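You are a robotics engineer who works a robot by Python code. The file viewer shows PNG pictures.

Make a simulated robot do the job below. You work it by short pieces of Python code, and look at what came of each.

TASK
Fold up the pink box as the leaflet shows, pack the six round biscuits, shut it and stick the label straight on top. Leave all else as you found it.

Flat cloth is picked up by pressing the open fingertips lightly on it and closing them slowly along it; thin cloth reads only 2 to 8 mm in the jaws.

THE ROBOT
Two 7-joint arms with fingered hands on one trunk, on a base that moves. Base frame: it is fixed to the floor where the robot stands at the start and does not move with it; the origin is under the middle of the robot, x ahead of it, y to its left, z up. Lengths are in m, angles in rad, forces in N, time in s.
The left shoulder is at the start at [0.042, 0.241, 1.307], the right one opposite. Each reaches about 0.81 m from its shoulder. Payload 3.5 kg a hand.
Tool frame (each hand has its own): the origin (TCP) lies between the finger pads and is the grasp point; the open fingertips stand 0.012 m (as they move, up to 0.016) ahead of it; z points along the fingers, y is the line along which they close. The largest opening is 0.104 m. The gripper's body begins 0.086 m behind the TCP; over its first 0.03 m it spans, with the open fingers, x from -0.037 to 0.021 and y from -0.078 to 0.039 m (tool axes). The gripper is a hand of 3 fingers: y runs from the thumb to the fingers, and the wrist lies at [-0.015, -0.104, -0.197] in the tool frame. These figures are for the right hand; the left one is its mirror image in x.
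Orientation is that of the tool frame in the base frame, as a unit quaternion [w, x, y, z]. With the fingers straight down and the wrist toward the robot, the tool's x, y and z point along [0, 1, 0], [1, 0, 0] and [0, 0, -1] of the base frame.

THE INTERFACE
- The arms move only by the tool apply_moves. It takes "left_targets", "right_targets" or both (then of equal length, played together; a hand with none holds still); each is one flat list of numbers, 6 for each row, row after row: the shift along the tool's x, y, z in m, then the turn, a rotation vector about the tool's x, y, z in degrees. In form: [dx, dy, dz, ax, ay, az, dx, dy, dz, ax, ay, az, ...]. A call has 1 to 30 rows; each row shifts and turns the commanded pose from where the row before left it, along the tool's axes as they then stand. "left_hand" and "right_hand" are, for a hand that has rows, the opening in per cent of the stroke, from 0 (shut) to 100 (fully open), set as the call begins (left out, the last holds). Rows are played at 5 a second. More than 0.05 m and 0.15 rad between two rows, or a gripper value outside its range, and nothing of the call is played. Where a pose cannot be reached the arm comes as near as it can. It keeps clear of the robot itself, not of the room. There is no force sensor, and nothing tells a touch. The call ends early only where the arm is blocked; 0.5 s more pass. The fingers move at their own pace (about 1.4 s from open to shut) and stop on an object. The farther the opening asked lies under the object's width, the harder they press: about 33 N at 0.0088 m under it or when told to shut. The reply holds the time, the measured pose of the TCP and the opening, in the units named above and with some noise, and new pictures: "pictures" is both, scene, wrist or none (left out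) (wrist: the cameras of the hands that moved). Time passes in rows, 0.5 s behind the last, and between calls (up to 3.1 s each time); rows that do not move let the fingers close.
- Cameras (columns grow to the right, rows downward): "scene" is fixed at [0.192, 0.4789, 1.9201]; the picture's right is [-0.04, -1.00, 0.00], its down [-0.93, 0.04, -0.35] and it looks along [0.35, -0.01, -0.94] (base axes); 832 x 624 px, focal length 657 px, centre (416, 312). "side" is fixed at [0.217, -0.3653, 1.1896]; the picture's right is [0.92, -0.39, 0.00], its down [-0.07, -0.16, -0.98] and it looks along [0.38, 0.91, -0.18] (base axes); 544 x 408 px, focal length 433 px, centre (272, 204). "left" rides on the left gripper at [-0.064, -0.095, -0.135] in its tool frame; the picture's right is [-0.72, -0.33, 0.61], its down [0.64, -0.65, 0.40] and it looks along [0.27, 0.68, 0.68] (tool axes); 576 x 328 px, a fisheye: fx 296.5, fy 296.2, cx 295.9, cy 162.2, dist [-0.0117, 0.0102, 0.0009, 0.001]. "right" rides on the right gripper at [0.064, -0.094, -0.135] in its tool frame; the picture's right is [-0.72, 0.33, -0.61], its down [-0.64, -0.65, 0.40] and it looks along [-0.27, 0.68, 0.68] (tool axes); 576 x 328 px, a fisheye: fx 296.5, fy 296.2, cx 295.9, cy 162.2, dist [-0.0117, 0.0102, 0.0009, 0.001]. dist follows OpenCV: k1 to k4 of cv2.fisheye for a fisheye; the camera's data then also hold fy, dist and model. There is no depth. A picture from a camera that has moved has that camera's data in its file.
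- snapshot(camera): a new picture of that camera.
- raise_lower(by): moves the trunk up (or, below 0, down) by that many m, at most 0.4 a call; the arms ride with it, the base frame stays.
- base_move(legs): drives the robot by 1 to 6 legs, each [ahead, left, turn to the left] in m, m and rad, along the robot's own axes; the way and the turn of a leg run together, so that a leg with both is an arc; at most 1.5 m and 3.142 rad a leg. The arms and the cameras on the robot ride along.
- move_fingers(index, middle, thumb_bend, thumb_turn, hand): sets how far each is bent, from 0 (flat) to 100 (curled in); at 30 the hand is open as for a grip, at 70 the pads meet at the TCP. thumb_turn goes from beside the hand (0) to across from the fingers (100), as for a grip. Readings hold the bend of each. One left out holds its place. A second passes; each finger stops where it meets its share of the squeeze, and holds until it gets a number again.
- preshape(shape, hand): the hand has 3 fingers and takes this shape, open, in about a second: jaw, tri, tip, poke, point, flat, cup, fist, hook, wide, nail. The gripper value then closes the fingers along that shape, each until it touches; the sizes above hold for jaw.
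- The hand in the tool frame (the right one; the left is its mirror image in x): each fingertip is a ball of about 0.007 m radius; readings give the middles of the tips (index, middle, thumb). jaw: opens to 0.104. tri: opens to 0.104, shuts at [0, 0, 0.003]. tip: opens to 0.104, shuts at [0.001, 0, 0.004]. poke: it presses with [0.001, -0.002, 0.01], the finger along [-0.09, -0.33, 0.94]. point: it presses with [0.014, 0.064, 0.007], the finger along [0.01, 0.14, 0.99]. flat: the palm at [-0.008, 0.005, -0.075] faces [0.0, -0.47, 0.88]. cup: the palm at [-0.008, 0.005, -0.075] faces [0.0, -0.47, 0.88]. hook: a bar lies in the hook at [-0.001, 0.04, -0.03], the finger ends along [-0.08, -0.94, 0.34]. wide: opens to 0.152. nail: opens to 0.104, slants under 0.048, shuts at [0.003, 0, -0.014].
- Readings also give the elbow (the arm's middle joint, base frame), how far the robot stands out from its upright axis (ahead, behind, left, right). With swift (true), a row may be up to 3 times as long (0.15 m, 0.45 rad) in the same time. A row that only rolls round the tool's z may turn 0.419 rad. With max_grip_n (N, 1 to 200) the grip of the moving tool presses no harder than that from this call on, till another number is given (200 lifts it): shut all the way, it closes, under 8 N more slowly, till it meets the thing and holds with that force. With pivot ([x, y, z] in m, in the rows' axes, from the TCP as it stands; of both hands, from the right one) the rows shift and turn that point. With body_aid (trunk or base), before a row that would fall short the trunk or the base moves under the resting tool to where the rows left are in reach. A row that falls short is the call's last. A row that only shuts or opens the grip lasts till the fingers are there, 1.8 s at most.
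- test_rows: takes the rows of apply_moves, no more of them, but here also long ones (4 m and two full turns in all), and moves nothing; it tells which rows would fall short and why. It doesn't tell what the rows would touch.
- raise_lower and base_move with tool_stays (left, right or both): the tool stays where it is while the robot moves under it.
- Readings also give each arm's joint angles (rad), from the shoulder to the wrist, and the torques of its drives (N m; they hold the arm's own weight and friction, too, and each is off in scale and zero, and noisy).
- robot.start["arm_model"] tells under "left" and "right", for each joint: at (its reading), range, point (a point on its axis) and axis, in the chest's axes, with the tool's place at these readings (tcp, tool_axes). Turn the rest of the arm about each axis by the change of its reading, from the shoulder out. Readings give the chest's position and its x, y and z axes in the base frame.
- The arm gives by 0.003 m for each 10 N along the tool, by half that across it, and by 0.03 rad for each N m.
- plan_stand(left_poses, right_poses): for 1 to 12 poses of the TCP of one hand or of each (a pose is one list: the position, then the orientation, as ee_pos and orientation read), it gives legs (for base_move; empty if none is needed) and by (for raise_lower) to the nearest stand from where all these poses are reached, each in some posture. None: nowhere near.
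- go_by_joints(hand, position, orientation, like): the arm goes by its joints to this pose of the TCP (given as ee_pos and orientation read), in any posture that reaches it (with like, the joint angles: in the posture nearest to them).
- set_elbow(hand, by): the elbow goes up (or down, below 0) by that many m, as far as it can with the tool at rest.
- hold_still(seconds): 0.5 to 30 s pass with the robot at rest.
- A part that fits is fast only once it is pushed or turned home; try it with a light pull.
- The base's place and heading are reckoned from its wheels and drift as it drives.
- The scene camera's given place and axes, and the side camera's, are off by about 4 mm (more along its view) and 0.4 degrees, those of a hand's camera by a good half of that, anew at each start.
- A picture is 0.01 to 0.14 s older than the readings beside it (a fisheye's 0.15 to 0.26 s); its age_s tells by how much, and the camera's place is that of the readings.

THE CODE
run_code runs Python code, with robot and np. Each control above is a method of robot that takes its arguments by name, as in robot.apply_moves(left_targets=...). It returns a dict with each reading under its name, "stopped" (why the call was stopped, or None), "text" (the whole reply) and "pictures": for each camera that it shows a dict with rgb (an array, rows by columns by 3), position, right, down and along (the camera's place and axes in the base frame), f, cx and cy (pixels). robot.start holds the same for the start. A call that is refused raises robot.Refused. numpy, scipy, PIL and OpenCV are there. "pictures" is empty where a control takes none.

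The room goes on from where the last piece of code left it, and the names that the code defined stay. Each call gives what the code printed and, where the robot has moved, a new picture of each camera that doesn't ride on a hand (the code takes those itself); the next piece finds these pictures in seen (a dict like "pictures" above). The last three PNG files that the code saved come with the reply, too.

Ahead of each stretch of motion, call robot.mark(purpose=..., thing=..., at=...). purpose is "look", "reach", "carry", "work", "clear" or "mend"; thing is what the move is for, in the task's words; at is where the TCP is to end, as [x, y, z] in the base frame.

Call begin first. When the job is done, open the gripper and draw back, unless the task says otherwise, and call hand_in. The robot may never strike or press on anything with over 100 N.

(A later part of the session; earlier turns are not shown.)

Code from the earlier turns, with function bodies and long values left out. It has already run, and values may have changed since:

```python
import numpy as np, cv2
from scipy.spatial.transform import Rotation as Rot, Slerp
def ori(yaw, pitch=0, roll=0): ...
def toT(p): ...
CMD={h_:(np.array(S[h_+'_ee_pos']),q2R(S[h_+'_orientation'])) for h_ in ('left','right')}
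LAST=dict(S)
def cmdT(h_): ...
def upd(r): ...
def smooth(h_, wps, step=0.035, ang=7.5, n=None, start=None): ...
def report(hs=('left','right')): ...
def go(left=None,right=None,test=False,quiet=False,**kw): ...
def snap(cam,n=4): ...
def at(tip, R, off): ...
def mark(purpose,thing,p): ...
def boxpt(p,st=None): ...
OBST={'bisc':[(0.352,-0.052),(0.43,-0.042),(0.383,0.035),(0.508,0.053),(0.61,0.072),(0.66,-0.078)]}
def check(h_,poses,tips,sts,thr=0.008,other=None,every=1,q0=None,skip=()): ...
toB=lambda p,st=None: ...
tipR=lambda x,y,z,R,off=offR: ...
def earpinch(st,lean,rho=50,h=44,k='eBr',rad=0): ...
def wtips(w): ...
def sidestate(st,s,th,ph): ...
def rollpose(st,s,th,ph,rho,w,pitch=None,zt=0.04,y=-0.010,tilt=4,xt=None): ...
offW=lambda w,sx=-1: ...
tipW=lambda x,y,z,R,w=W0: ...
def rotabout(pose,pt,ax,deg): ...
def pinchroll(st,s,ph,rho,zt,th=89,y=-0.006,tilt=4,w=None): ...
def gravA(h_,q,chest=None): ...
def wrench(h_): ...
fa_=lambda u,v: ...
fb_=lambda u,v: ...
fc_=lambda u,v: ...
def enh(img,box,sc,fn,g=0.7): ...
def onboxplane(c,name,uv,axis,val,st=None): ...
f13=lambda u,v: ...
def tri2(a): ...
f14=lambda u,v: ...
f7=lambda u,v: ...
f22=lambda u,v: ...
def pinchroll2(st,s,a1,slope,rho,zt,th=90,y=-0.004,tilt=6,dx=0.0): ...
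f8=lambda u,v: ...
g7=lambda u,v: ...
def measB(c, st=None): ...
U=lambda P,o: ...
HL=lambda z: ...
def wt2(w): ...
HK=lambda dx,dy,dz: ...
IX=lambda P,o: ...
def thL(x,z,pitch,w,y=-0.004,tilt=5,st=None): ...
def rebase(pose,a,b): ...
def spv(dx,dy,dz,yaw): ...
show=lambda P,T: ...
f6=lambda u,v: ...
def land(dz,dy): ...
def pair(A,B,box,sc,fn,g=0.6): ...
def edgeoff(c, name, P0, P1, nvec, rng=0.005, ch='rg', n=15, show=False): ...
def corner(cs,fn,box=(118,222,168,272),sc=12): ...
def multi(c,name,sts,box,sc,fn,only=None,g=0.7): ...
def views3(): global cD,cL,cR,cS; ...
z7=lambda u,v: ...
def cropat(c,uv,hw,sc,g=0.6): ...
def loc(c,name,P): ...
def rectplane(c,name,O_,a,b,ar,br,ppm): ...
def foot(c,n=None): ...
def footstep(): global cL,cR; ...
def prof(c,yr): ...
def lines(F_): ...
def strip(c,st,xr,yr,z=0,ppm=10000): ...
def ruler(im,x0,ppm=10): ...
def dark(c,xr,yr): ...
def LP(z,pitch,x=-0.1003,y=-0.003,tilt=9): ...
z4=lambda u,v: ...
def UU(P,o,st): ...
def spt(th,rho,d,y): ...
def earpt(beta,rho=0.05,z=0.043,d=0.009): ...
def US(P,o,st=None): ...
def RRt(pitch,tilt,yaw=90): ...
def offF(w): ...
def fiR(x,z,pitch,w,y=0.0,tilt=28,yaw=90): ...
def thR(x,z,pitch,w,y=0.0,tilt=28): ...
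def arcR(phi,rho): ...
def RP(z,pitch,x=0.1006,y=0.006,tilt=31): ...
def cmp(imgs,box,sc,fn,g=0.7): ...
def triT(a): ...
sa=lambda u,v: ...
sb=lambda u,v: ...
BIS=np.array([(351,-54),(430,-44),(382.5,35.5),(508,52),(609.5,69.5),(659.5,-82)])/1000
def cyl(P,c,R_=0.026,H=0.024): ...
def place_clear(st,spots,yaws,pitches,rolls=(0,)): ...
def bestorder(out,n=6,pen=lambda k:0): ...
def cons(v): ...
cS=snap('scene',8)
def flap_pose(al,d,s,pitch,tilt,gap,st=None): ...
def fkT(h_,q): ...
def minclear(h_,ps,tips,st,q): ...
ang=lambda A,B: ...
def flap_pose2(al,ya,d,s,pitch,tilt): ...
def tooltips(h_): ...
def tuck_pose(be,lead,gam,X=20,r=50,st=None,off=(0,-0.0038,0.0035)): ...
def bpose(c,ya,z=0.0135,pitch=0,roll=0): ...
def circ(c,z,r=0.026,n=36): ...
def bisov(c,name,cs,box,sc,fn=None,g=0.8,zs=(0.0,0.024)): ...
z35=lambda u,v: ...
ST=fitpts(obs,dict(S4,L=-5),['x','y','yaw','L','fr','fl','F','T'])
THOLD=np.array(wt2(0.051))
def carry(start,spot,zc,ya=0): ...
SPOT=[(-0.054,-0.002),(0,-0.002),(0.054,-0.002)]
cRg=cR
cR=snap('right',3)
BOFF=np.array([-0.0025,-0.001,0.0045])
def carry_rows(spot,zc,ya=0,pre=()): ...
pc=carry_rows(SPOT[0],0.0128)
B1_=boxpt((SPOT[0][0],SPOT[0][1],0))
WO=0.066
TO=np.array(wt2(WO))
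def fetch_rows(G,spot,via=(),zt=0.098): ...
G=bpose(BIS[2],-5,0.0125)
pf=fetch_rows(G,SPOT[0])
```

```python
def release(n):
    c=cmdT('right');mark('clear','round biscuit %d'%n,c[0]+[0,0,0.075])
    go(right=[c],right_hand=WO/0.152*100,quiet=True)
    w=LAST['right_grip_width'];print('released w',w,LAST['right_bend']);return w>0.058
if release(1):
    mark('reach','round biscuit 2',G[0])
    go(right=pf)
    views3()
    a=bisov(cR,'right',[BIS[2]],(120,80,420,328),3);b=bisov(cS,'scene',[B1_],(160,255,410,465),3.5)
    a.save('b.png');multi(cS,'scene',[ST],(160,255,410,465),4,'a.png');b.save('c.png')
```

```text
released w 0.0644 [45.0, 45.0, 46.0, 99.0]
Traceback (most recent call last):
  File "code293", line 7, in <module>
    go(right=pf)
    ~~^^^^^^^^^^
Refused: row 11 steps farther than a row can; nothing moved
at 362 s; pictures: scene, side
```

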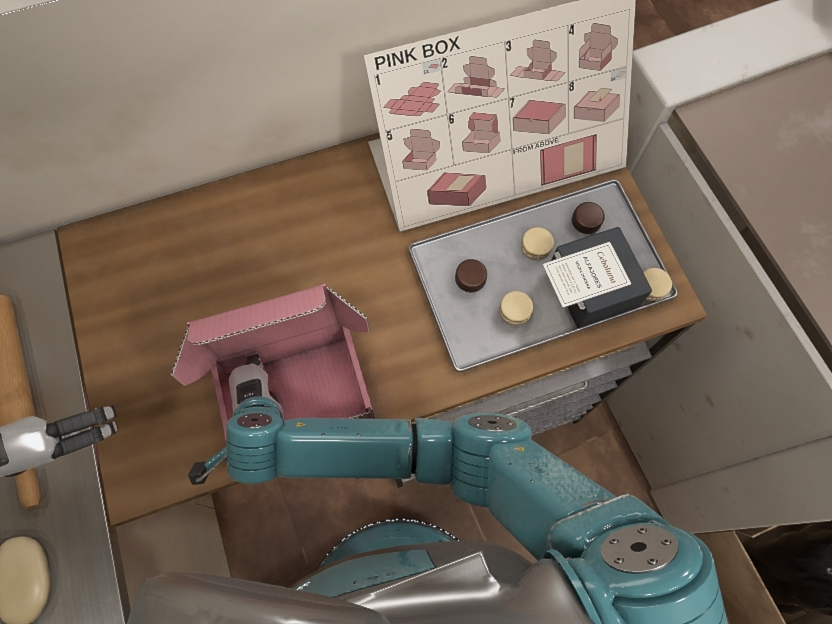

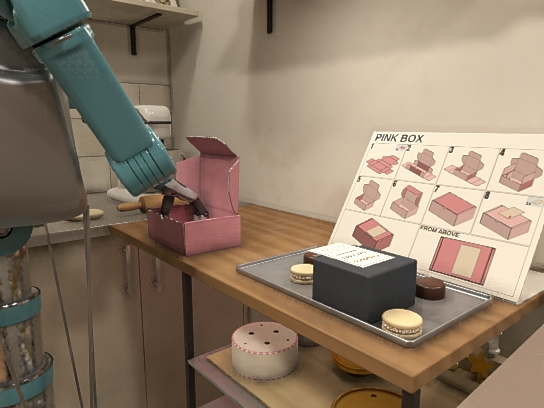

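```python
def even(h_,wps,step=0.042,ang_=7.8,start=None,n=None):
    D=[start or cmdT(h_)]+smooth(h_,wps,step=step,ang=ang_,start=start,n=300)
    d=np.r_[0,np.cumsum([max(np.linalg.norm(a[0]-b[0])/step,np.degrees(ang(a[1],b[1]))/ang_) for a,b in zip(D,D[1:])])]
    n=n or int(np.ceil(d[-1]));return [D[min(300,int(np.searchsorted(d,t-1e-9)))] for t in np.arange(1,n+1)/n*d[-1]][:-1]+[D[-1]]
def fetch_rows(G,spot,via=(),zt=0.098):
    c=cmdT('right');R1=c[1];x=spot[0]
    q=lambda x,y,z,R:at(boxpt((x,y,z)),R,BOFF)
    sl=Slerp([0,1],Rot.from_matrix([R1,G[1]]))
    w=[q(x,spot[1]-0.002,0.066,R1),q(x+0.008,spot[1]-0.012,0.092,R1)]
    if x<0.03: w+=[q(0.5*(x+0.09),-0.034,zt,R1)]
    w+=[q(0.105,-0.054,zt,R1),q(0.180,-0.050,zt-0.003,sl(0.25).as_matrix())]
    w+=list(via)+[(G[0]+[-0.003,-0.001,0.052],G[1]),(G[0]+[0,0,0.026],G[1])]
    return even('right',w)+[(G[0]+[0,0,0.008],G[1]),G]
def carry_rows(spot,zc,ya=0,pre=()):
    st_=pre[-1] if pre else cmdT('right');w=carry(st_,spot,zc,ya);f=w[-1]
    w=list(pre)+w[:-2]+[(f[0]+[0,0,0.026],f[1])]
    return even('right',w)+[(f[0]+[0,0,0.009],f[1]),(f[0]+[0,0,0.002],f[1]),f]
pf=fetch_rows(G,SPOT[0]);print(len(pf))
check('right',pf,TO,ST,thr=0.010,skip=('base','table','tray'))
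go(right=pf)
views3()
a=bisov(cR,'right',[BIS[2]],(120,80,420,328),3);b=bisov(cS,'scene',[B1_],(160,255,410,465),3.5)
a.save('b.png');multi(cS,'scene',[ST],(160,255,410,465),4,'a.png');b.save('c.png')
```

```text
16
0   
1   
2   
3   
4   
5   
6   
7   
8   
9   
10   
11   
12   
13   
14   
15  [0.6, 0.8, -1.0, 1.5, 0.5, -0.9, 0.9] 
right tcp [380.4  37.4  19.4] err [-0.7  0.7  2.4] rot [0.  0.  0.1] w 0.0645 wide [45.0, 45.0, 46.0, 99.0]
   tips [[377.6, 77.8, 15.6], [394.7, 76.2, 16.1], [377.3, -3.5, 16.5]] q [0.55, 0.81, -0.88, 1.55, 0.44, -0.9, 0.84] elb [510.0, -311.0, 283.0]
at 365 s; pictures: scene, side, b.png, a.png, c.png
```

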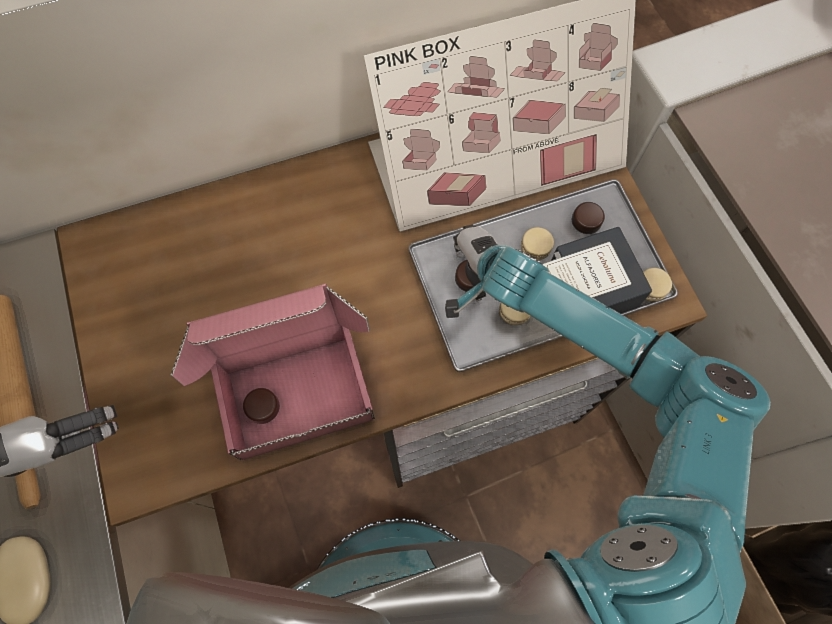

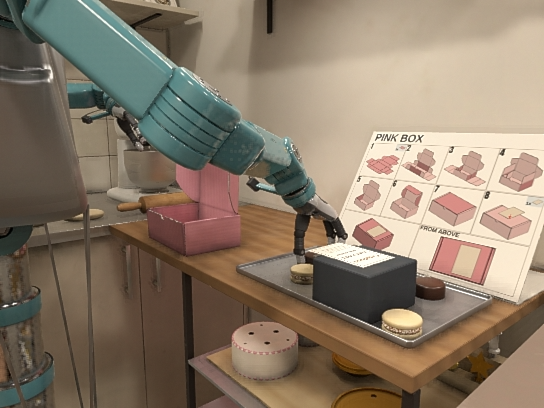

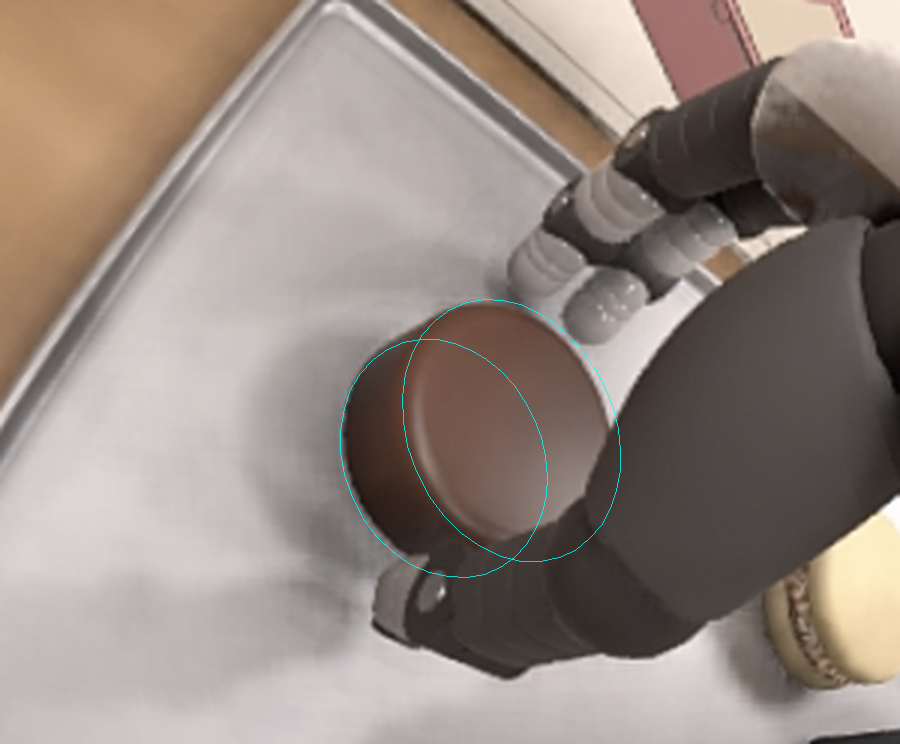

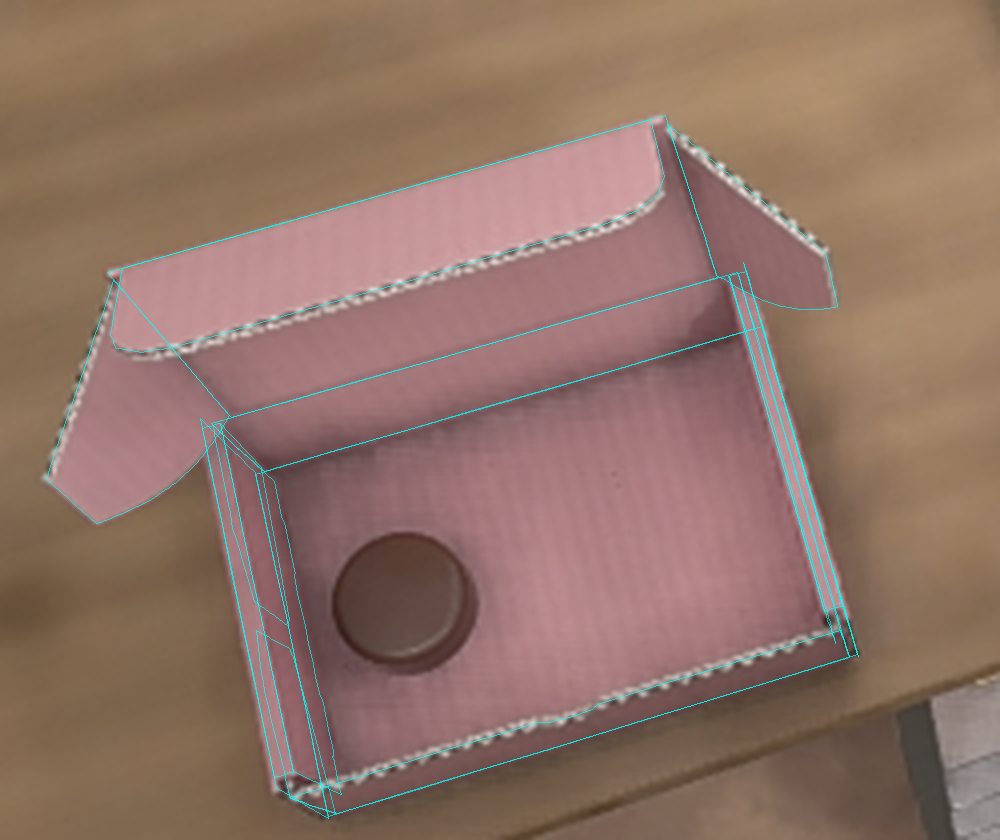

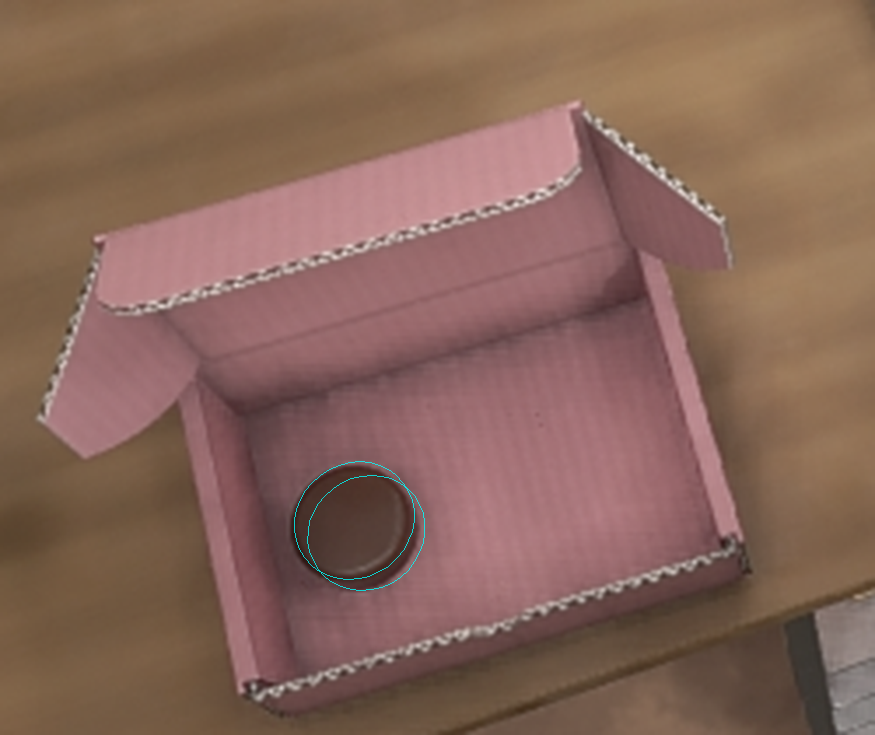

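```python
def grip():
    c=cmdT('right');go(right=[c],right_hand=0,max_grip_n=8,quiet=True)
    w=LAST['right_grip_width'];z=np.mean([toT(robot.snapshot(camera='side').get('right_ee_pos',LAST['right_ee_pos']))[2] for _ in range(3)]);print('grip w',w,'z',round(z*1000,1),LAST['right_bend']);return 0.038<w<0.056,z
ok,zg=grip();cRg=snap('right',3)
if ok:
    c=cmdT('right')
    pre=[(c[0]+[-0.003,-0.002,0.035],c[1]),(c[0]+[-0.04,-0.035,0.07],c[1])]
    pc=carry_rows(SPOT[1],zg-0.0045-0.002,pre=pre)
    check('right',pc,THOLD,ST,thr=0.010,skip=('base','table','tray'))
    mark('carry','round biscuit 2',pc[-1][0])
    go(right=pc);print(wrench('right')[0])
    cR=snap('right',3);cmp([cRg['rgb'],cR['rgb']],(150,100,380,320),4,'b.png')
```

```text
grip w 0.0451 z 19.5 [53.0, 54.0, 52.0, 100.0]
0   
1   
2   
3   
4   
5   
6   fr/index1 9
7   
8   
9   
10   
11   
12   
13   
14  [0.5, 0.1, -1.2, 1.6, -0.1, -1.5, 1.2] 
right tcp [ 54.4 -63.5  20.1] err [ 0.5 -1.7  2.6] rot [-0.  -0.2  0. ] w 0.0425 wide [54.0, 54.0, 54.0, 100.0]
   tips [[49.6, -34.8, 16.2], [66.1, -36.0, 16.7], [53.0, -95.0, 16.4]] q [0.56, 0.15, -1.22, 1.63, -0.07, -1.48, 1.26] elb [323.0, -277.0, 212.0]
[-0.5  0.3 -1.6]
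at 370 s; pictures: scene, side, b.png
```

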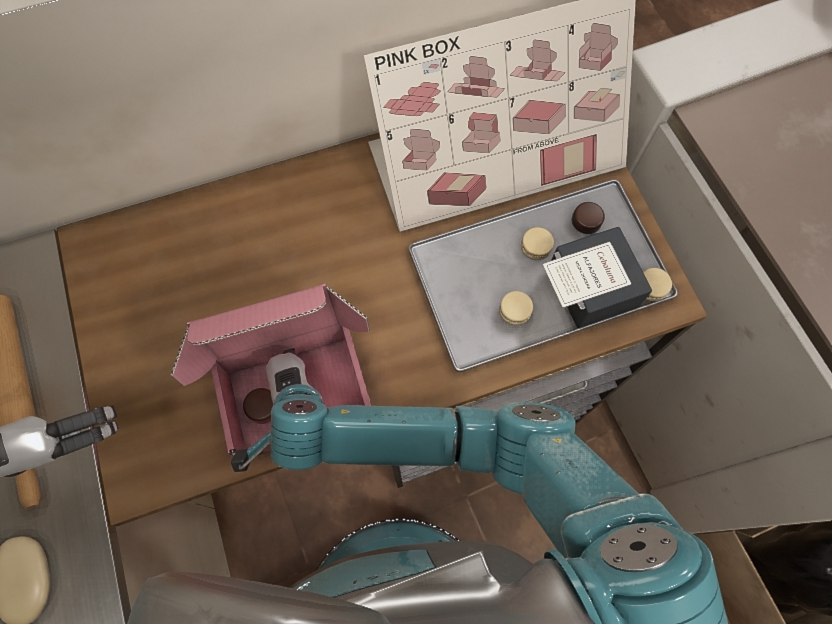

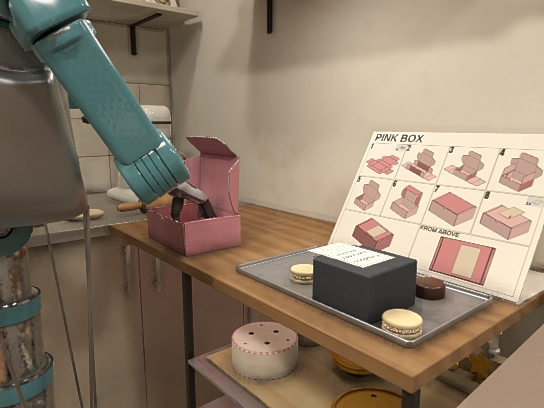

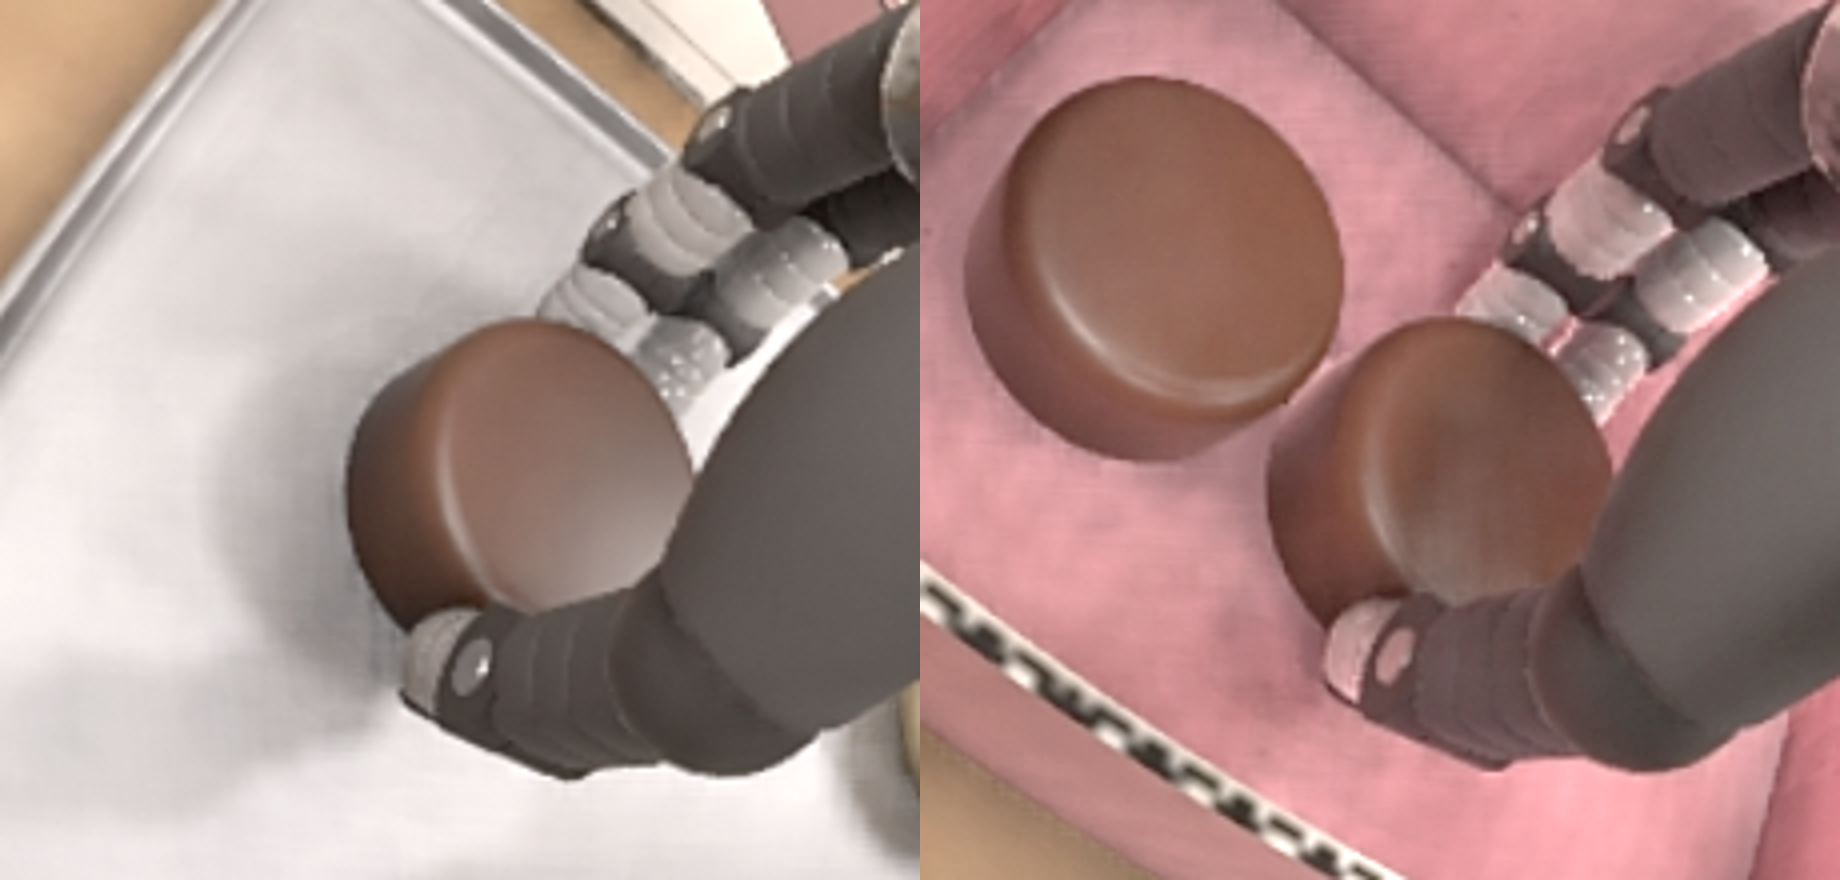

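```python
CMD['right']=(CMD['right'][0]+[0,0,0.0012],CMD['right'][1])
def envdist(P):
    o={};ins=(P[:,1]>-0.156)|(P[:,0]<-0.26)
    o['table']=np.where(ins,P[:,2]+0.002,np.hypot(np.minimum(-0.156-P[:,1],P[:,0]+0.26),np.maximum(P[:,2],0)))
    def bx(lo,hi): return np.linalg.norm(np.maximum(0,np.maximum(np.array(lo)-P,P-np.array(hi))),axis=1)
    o['tray']=bx((0.30,-0.112,0),(0.70,0.13,0.011));o['disp']=bx((0.505,-0.106,0),(0.621,0.011,0.076));o['label']=bx((0.479,-0.086,0.076),(0.595,-0.008,0.078))
    o['pin']=bx((-0.39,-0.1,0),(-0.325,0.35,0.06));o['wall']=0.365-P[:,1];o['torso']=bx((-0.08,-0.6,-0.1),(0.21,-0.32,0.47));o['mixer']=bx((-0.8,0.03,0),(-0.55,0.35,0.36))
    o['leaflet']=np.hypot(np.maximum(0,0.30-P[:,0]),np.maximum(0,(0.15+0.45*P[:,2]-P[:,1])*0.91))
    if OBST['bisc']: o['bisc']=np.min([np.hypot(np.maximum(0,np.hypot(P[:,0]-a,P[:,1]-b)-0.026),np.maximum(0,P[:,2]-0.025)) for a,b in OBST['bisc']],0)
    return o
OBST['bisc']=[tuple(BIS[i]) for i in (1,3,5)]
for ya in (-35,-45,-55,-70):
    G=bpose(BIS[4],ya,0.012);print(ya,end=' ');check('right',[G],TO,ST,thr=0.03,skip=('table','tray'),q0=[0.55,0.81,-0.88,1.2,0.44,-0.9,0.84])
G=bpose(BIS[4],-48,0.012)
via=[(np.array([0.40,-0.03,0.108]),ori(-20)),(np.array([0.555,0.058,0.10]),ori(-44))]
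pf=fetch_rows(G,SPOT[1],via);print(len(pf))
check('right',pf,TO,ST,thr=0.02,skip=('base','table','tray'))
go(right=pf,test=True)
```

```text
-35 0  [0.7, 0.8, -0.8, 0.9, 0.6, -0.7, 0.8] disp/thumb1 14
-45 0  [0.7, 0.8, -0.7, 0.9, 0.5, -0.9, 1.0] disp/thumb1 20
-55 0  [0.7, 0.7, -0.7, 0.8, 0.4, -1.0, 1.1] disp/thumb1 27, bisc/thumb2 27
-70 0  [0.8, 0.6, -0.7, 0.7, 0.2, -1.1, 1.3] bisc/thumb2 23
20
0   F/thumb2 17, B/index2 13, L/index1 12
1   
2   F/thumb3 17
3   Or/middle3 20, Rr/middle3 16, Ir/middle3 16, torso/forearm 10
4   Or/index3 16, Rr/index3 17, Ir/index3 20, torso/forearm 6
5   torso/forearm 4
6   
7   
8   
9   
10   
11   
12   
13   label/thumb3 17
14   disp/thumb3 16
15   
16   
17   
18   
19  [0.8, 0.8, -0.8, 0.9, 0.5, -0.9, 1.1] 
every row is in reach
right fingertips at the last pose, as now bent (base frame): [[0.754, 0.157, 0.926], [0.745, 0.143, 0.926], [0.701, 0.183, 0.927]]
at 370 s; pictures: scene, side
```

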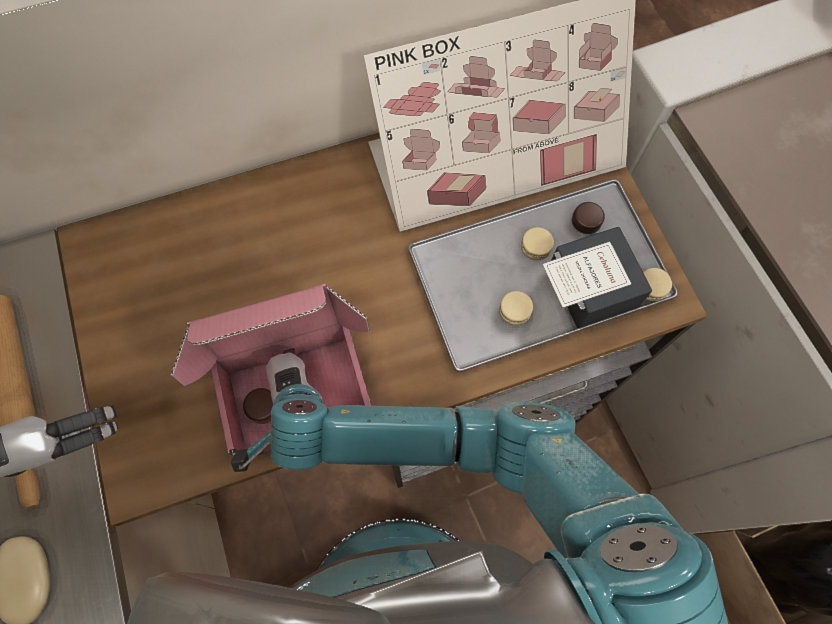

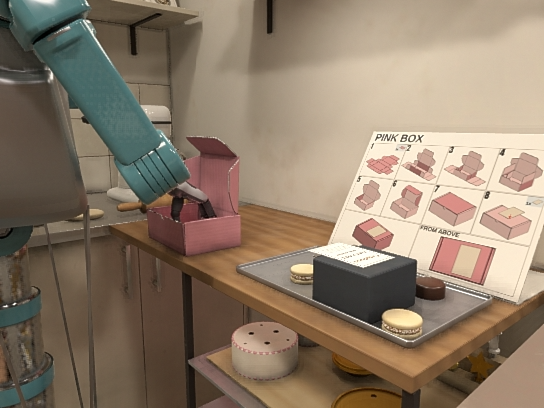

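```python
c=cmdT('right');go(right=[(c[0]-[0,0,0.003],c[1])]);print(wrench('right')[0])
via=[(np.array([0.40,-0.025,0.114]),ori(-20)),(np.array([0.56,0.064,0.106]),ori(-44))]
if release(2):
    pf=fetch_rows(G,SPOT[1],via)
    mark('reach','round biscuit 3',G[0])
    go(right=pf)
    views3()
    B2_=boxpt((SPOT[1][0],SPOT[1][1],0))
    a=bisov(cR,'right',[BIS[4]],(120,80,420,328),3);b=bisov(cS,'scene',[B1_,B2_],(160,255,410,465),3.5)
    a.save('b.png');b.save('c.png')
```

```text
right tcp [ 55.  -62.   17.7] err [ 1.  -0.2  2. ] rot [ 0.2 -0.   0. ] w 0.0427 wide [54.0, 54.0, 53.0, 100.0]
   tips [[50.1, -33.3, 13.9], [66.7, -34.5, 14.4], [53.5, -93.4, 13.9]] q [0.56, 0.15, -1.22, 1.62, -0.07, -1.46, 1.26] elb [323.0, -277.0, 212.0]
[-0.1  0.3 -3. ]
released w 0.0646 [45.0, 45.0, 46.0, 100.0]
right tcp [607.9  71.7  18.6] err [-0.7 -0.3  2.1] rot [-0.1 -0.2  0. ] w 0.0647 wide [45.0, 45.0, 46.0, 100.0]
   tips [[633.1, 102.9, 14.7], [645.3, 91.2, 15.1], [577.8, 43.5, 15.7]] q [0.7, 0.74, -0.66, 0.87, 0.41, -0.9, 1.01] elb [496.0, -274.0, 299.0]
at 376 s; pictures: scene, side, b.png, c.png
```

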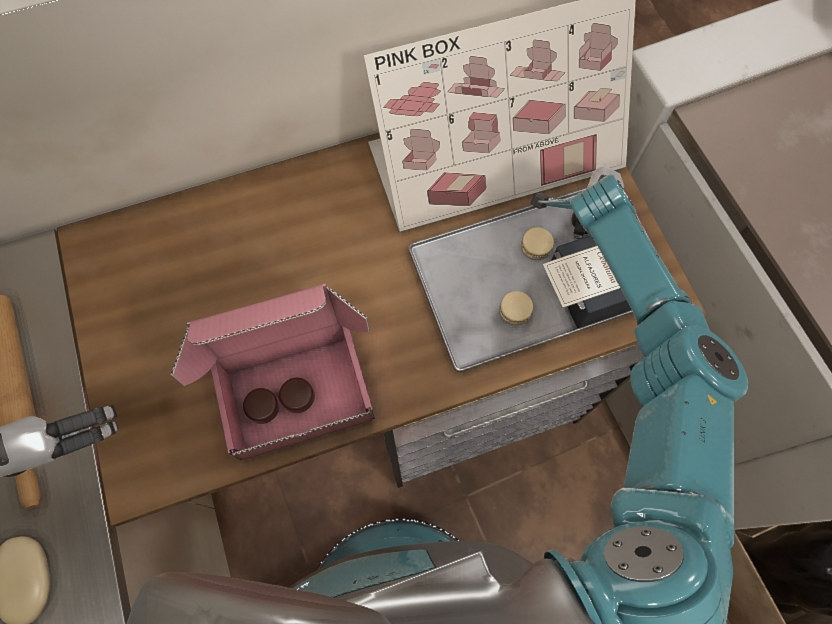

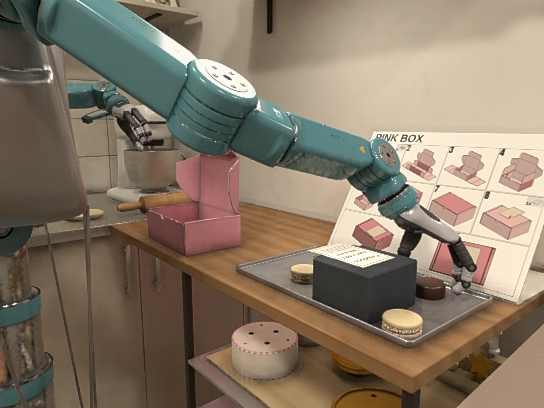

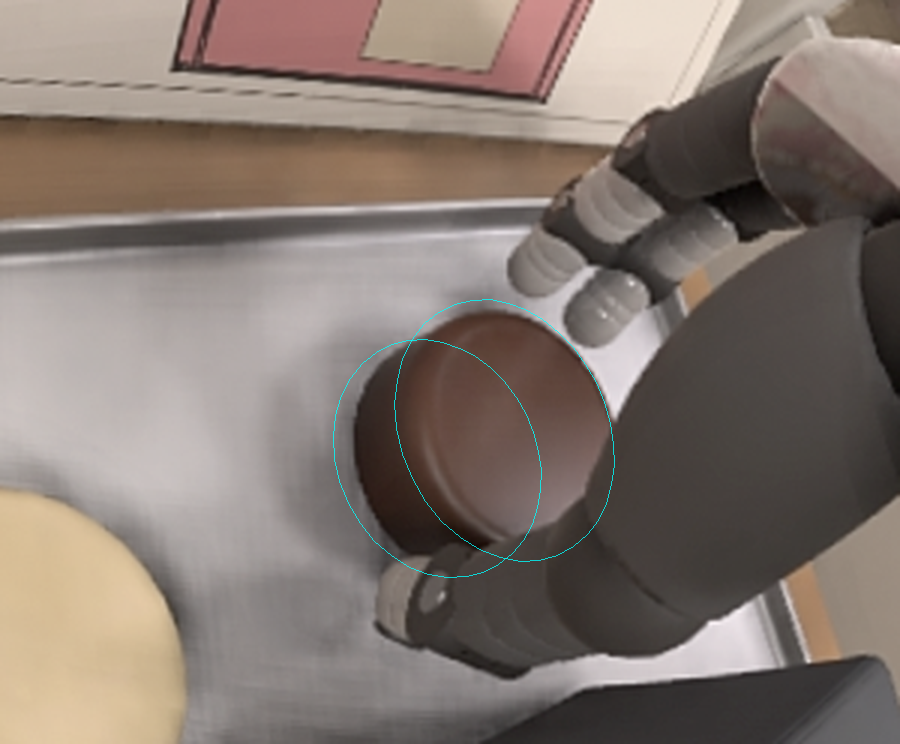

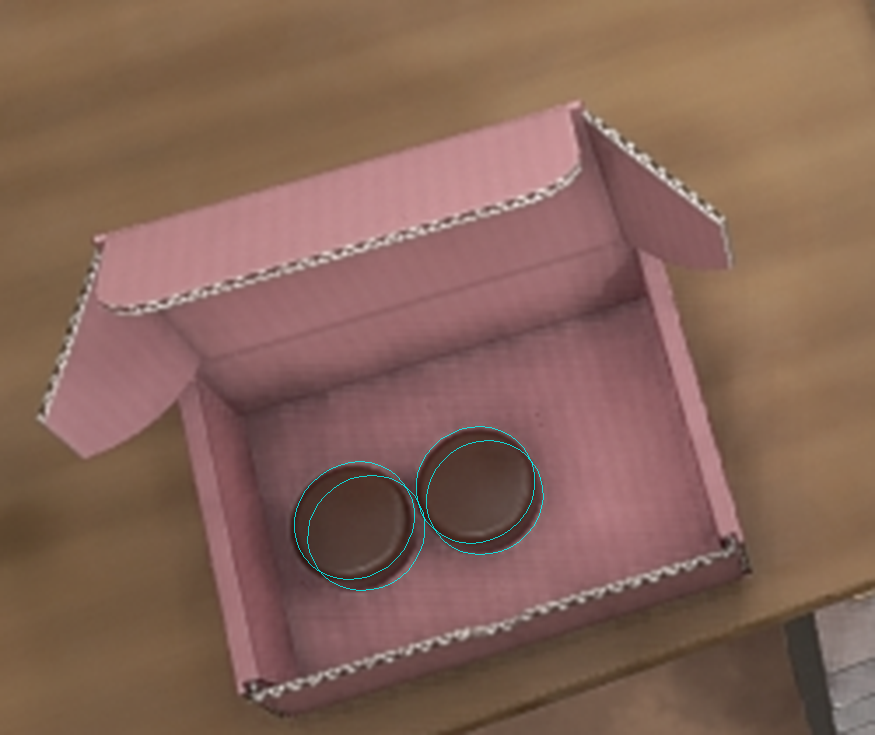

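```python
cLeaf=cR
ok,zg=grip();cRg=snap('right',3)
if ok:
    c=cmdT('right')
    pre=[(c[0]+[-0.002,0.001,0.04],c[1]),(np.array([0.555,0.066,0.106]),ori(-42)),(np.array([0.40,-0.025,0.116]),ori(-20))]
    pc=carry_rows(SPOT[2],zg-0.0045-0.0038,pre=pre)
    check('right',pc,THOLD,ST,thr=0.012,skip=('base','table','tray','torso'))
    mark('carry','round biscuit 3',pc[-1][0])
    go(right=pc);print(wrench('right')[0])
    cR=snap('right',3);cmp([cRg['rgb'],cR['rgb']],(150,100,380,320),4,'b.png')
```

```text
grip w 0.0453 z 18.7 [54.0, 53.0, 51.0, 100.0]
0   
1   
2   
3   
4   
5   
6   
7   
8   
9   
10   
11   
12   fr/index1 8
13   
14   
15   
16   
17   
18   
19  [0.4, 0.3, -1.1, 1.8, -0.1, -1.4, 1.1] 
right tcp [109.  -62.9  18.6] err [1.1 1.1 3.7] rot [ 0.4  0.2 -0.1] w 0.0433 wide [55.0, 54.0, 52.0, 100.0]
   tips [[104.5, -35.5, 14.9], [120.6, -35.3, 14.6], [108.1, -94.8, 15.6]] q [0.51, 0.31, -1.17, 1.76, -0.05, -1.43, 1.23] elb [375.0, -288.0, 215.0]
[-1.4  0.9 -5.6]
at 382 s; pictures: scene, side, b.png
```

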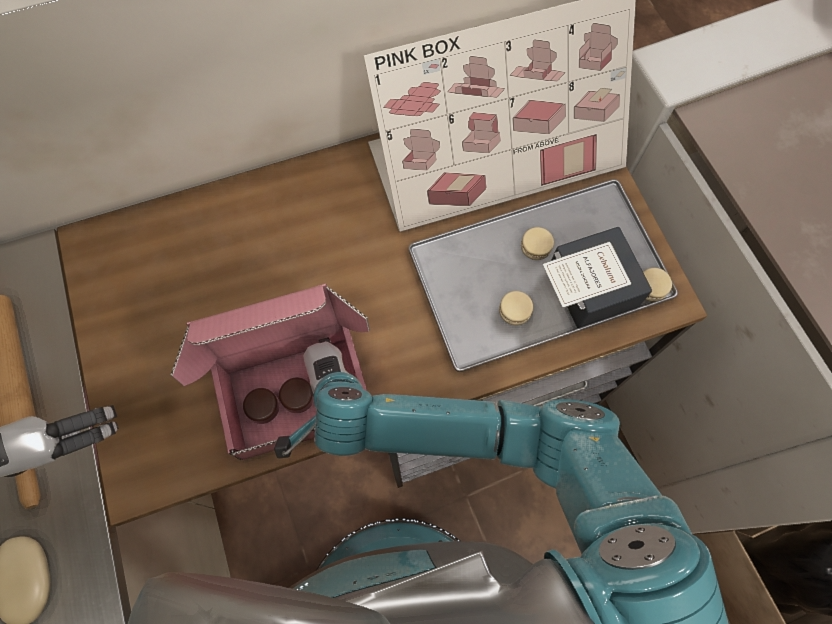

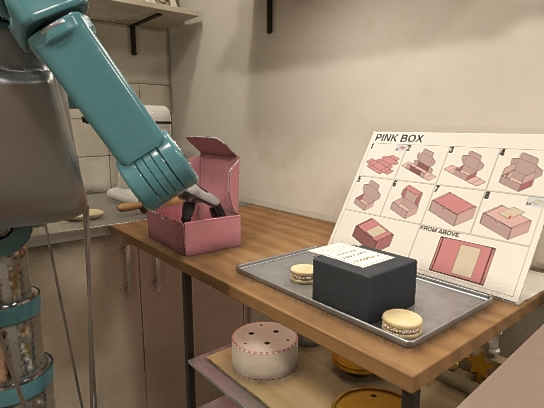

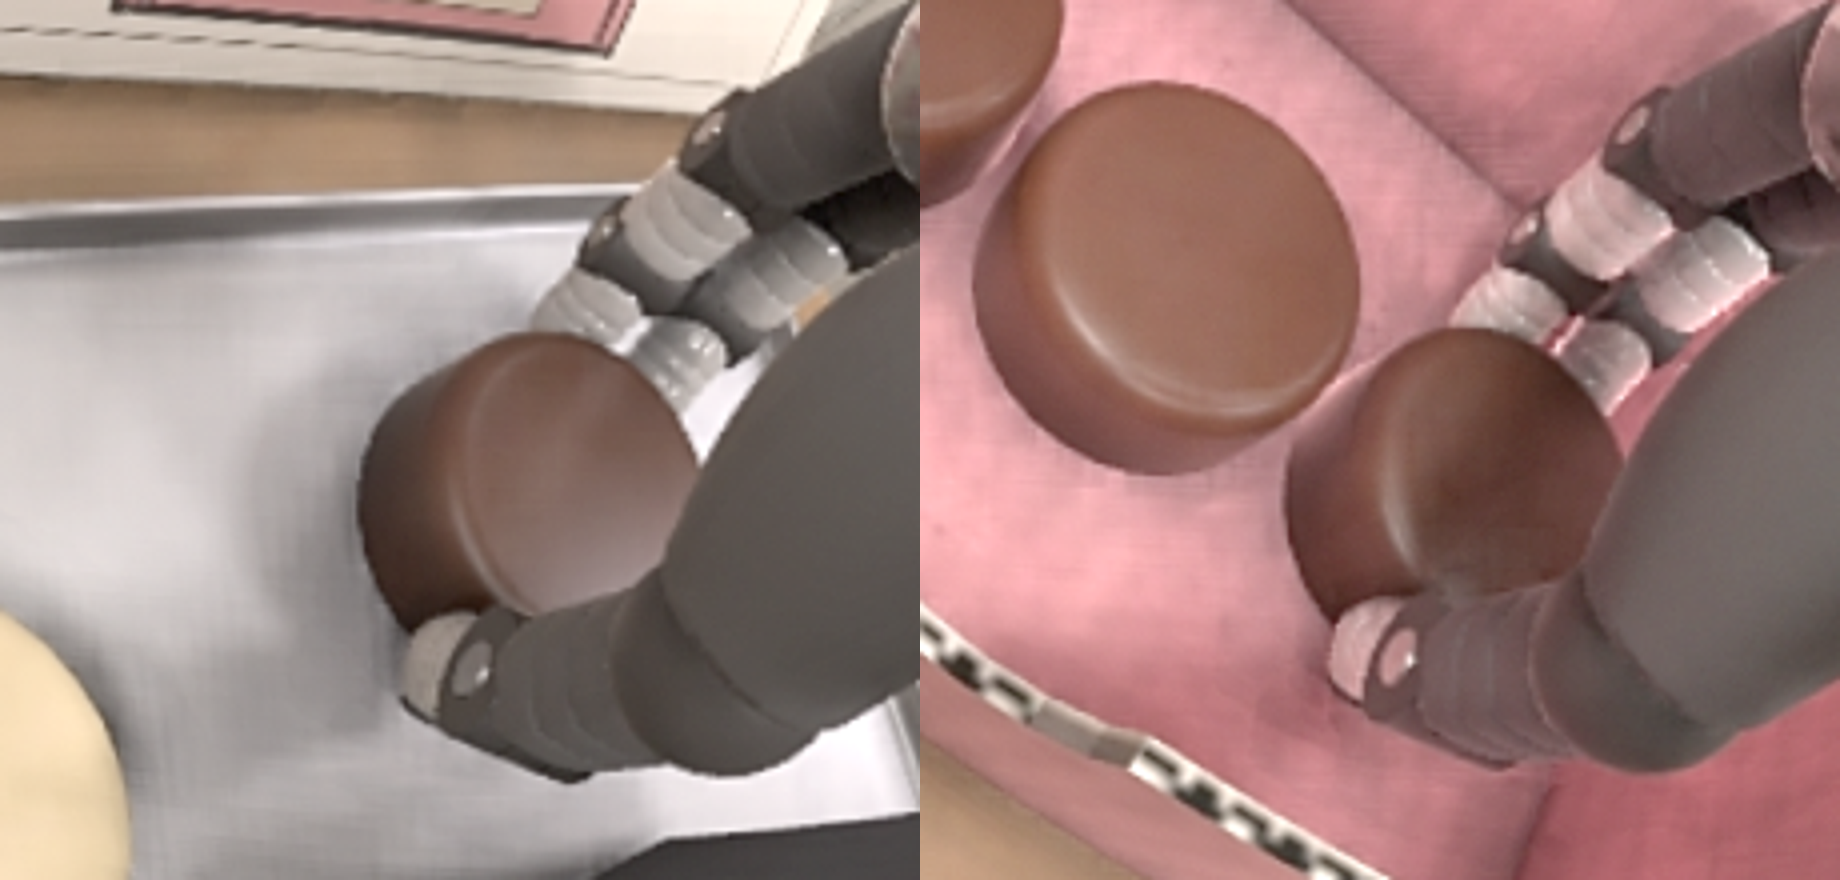

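```python
OBST['bisc']=[tuple(BIS[i]) for i in (3,5)]
G=bpose(BIS[1]+[0.001,0],-3,0.0115)
pf=fetch_rows(G,SPOT[2])
check('right',pf,TO,ST,thr=0.012,skip=('base','table','tray','torso'))
if release(3):
    mark('reach','round biscuit 4',G[0])
    go(right=pf)
    views3()
    B3_=boxpt((SPOT[2][0],SPOT[2][1],0))
    a=bisov(cR,'right',[BIS[1]+[0.001,0]],(120,80,420,328),3);b=bisov(cS,'scene',[B1_,B2_,B3_],(160,255,410,465),3.5)
    a.save('b.png');b.save('c.png')
```

```text
0   L/index1 12
1   
2   
3   
4   
5   
6   
7   
8   
9   
10   
11   
12  [0.3, 1.1, -0.8, 1.8, 0.4, -0.8, 1.0] 
released w 0.0634 [45.0, 45.0, 47.0, 99.0]
right tcp [429.3 -41.6  15.4] err [ 0.7  1.3 -0.6] rot [-0.1 -0.2 -0.1] w 0.0635 wide [45.0, 45.0, 47.0, 99.0]
   tips [[424.3, -1.4, 11.6], [442.4, -2.2, 11.7], [426.8, -82.4, 12.4]] q [0.34, 1.1, -0.87, 1.79, 0.42, -0.77, 0.98] elb [562.0, -371.0, 325.0]
at 386 s; pictures: scene, side, b.png, c.png
```

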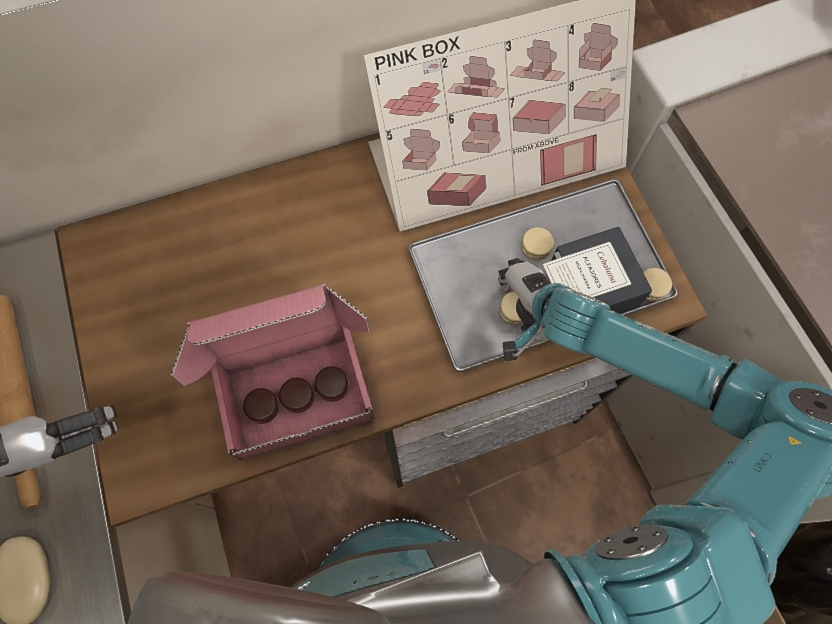

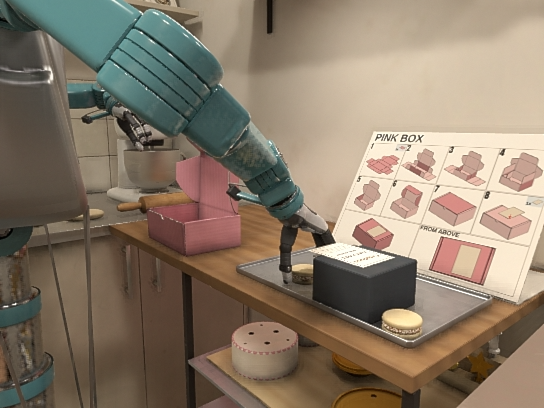

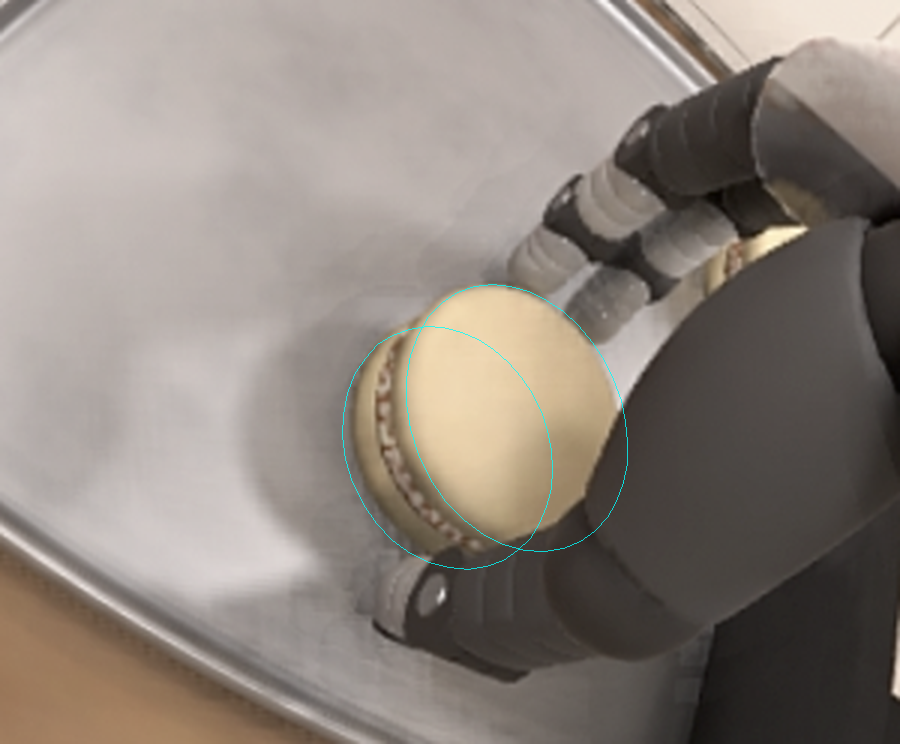

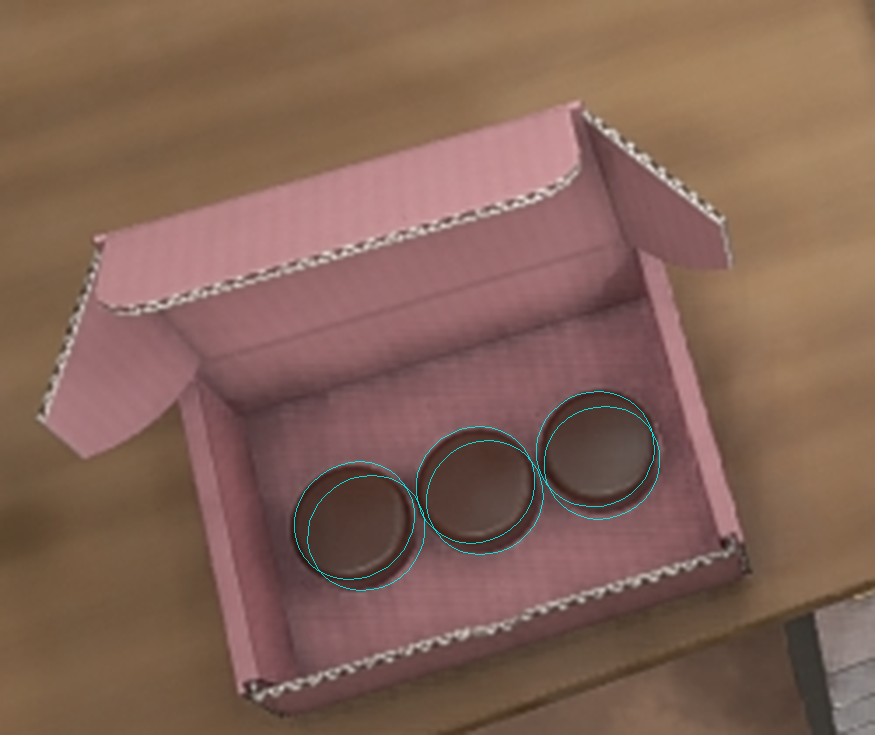

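```python
ok,zg=grip();cRg=snap('right',3)
if ok:
    c=cmdT('right')
    pre=[(c[0]+[-0.006,-0.002,0.035],c[1]),(c[0]+[-0.06,-0.02,0.075],c[1])]
    pc=carry_rows((SPOT[0][0]-0.0005,SPOT[0][1]),zg-0.0045+0.023-0.0012,pre=pre)
    check('right',pc,THOLD,ST,thr=0.010,skip=('base','table','tray','torso'))
    mark('carry','round biscuit 4',pc[-1][0])
    go(right=pc);print(wrench('right')[0])
    cR=snap('right',3);cmp([cRg['rgb'],cR['rgb']],(150,100,380,320),4,'b.png')
```

```text
grip w 0.0472 z 15.8 [52.0, 53.0, 52.0, 100.0]
0   
1   
2   
3   
4   
5   
6   fr/index1 9
7   
8   
9   
10   
11   
12   
13   
14   
15  [0.7, -0.0, -1.3, 1.5, -0.0, -1.5, 1.3] 
right tcp [  0.4 -59.8  39.1] err [ 0.9 -0.2  1.5] rot [-0.3 -0.   0. ] w 0.0455 wide [53.0, 54.0, 52.0, 100.0]
   tips [[-4.6, -28.9, 35.1], [12.2, -32.0, 36.1], [-0.3, -91.6, 36.1]] q [0.61, -0.02, -1.24, 1.49, -0.07, -1.52, 1.27] elb [274.0, -260.0, 226.0]
[-0.9  0.9 -4.1]
at 391 s; pictures: scene, side, b.png
```

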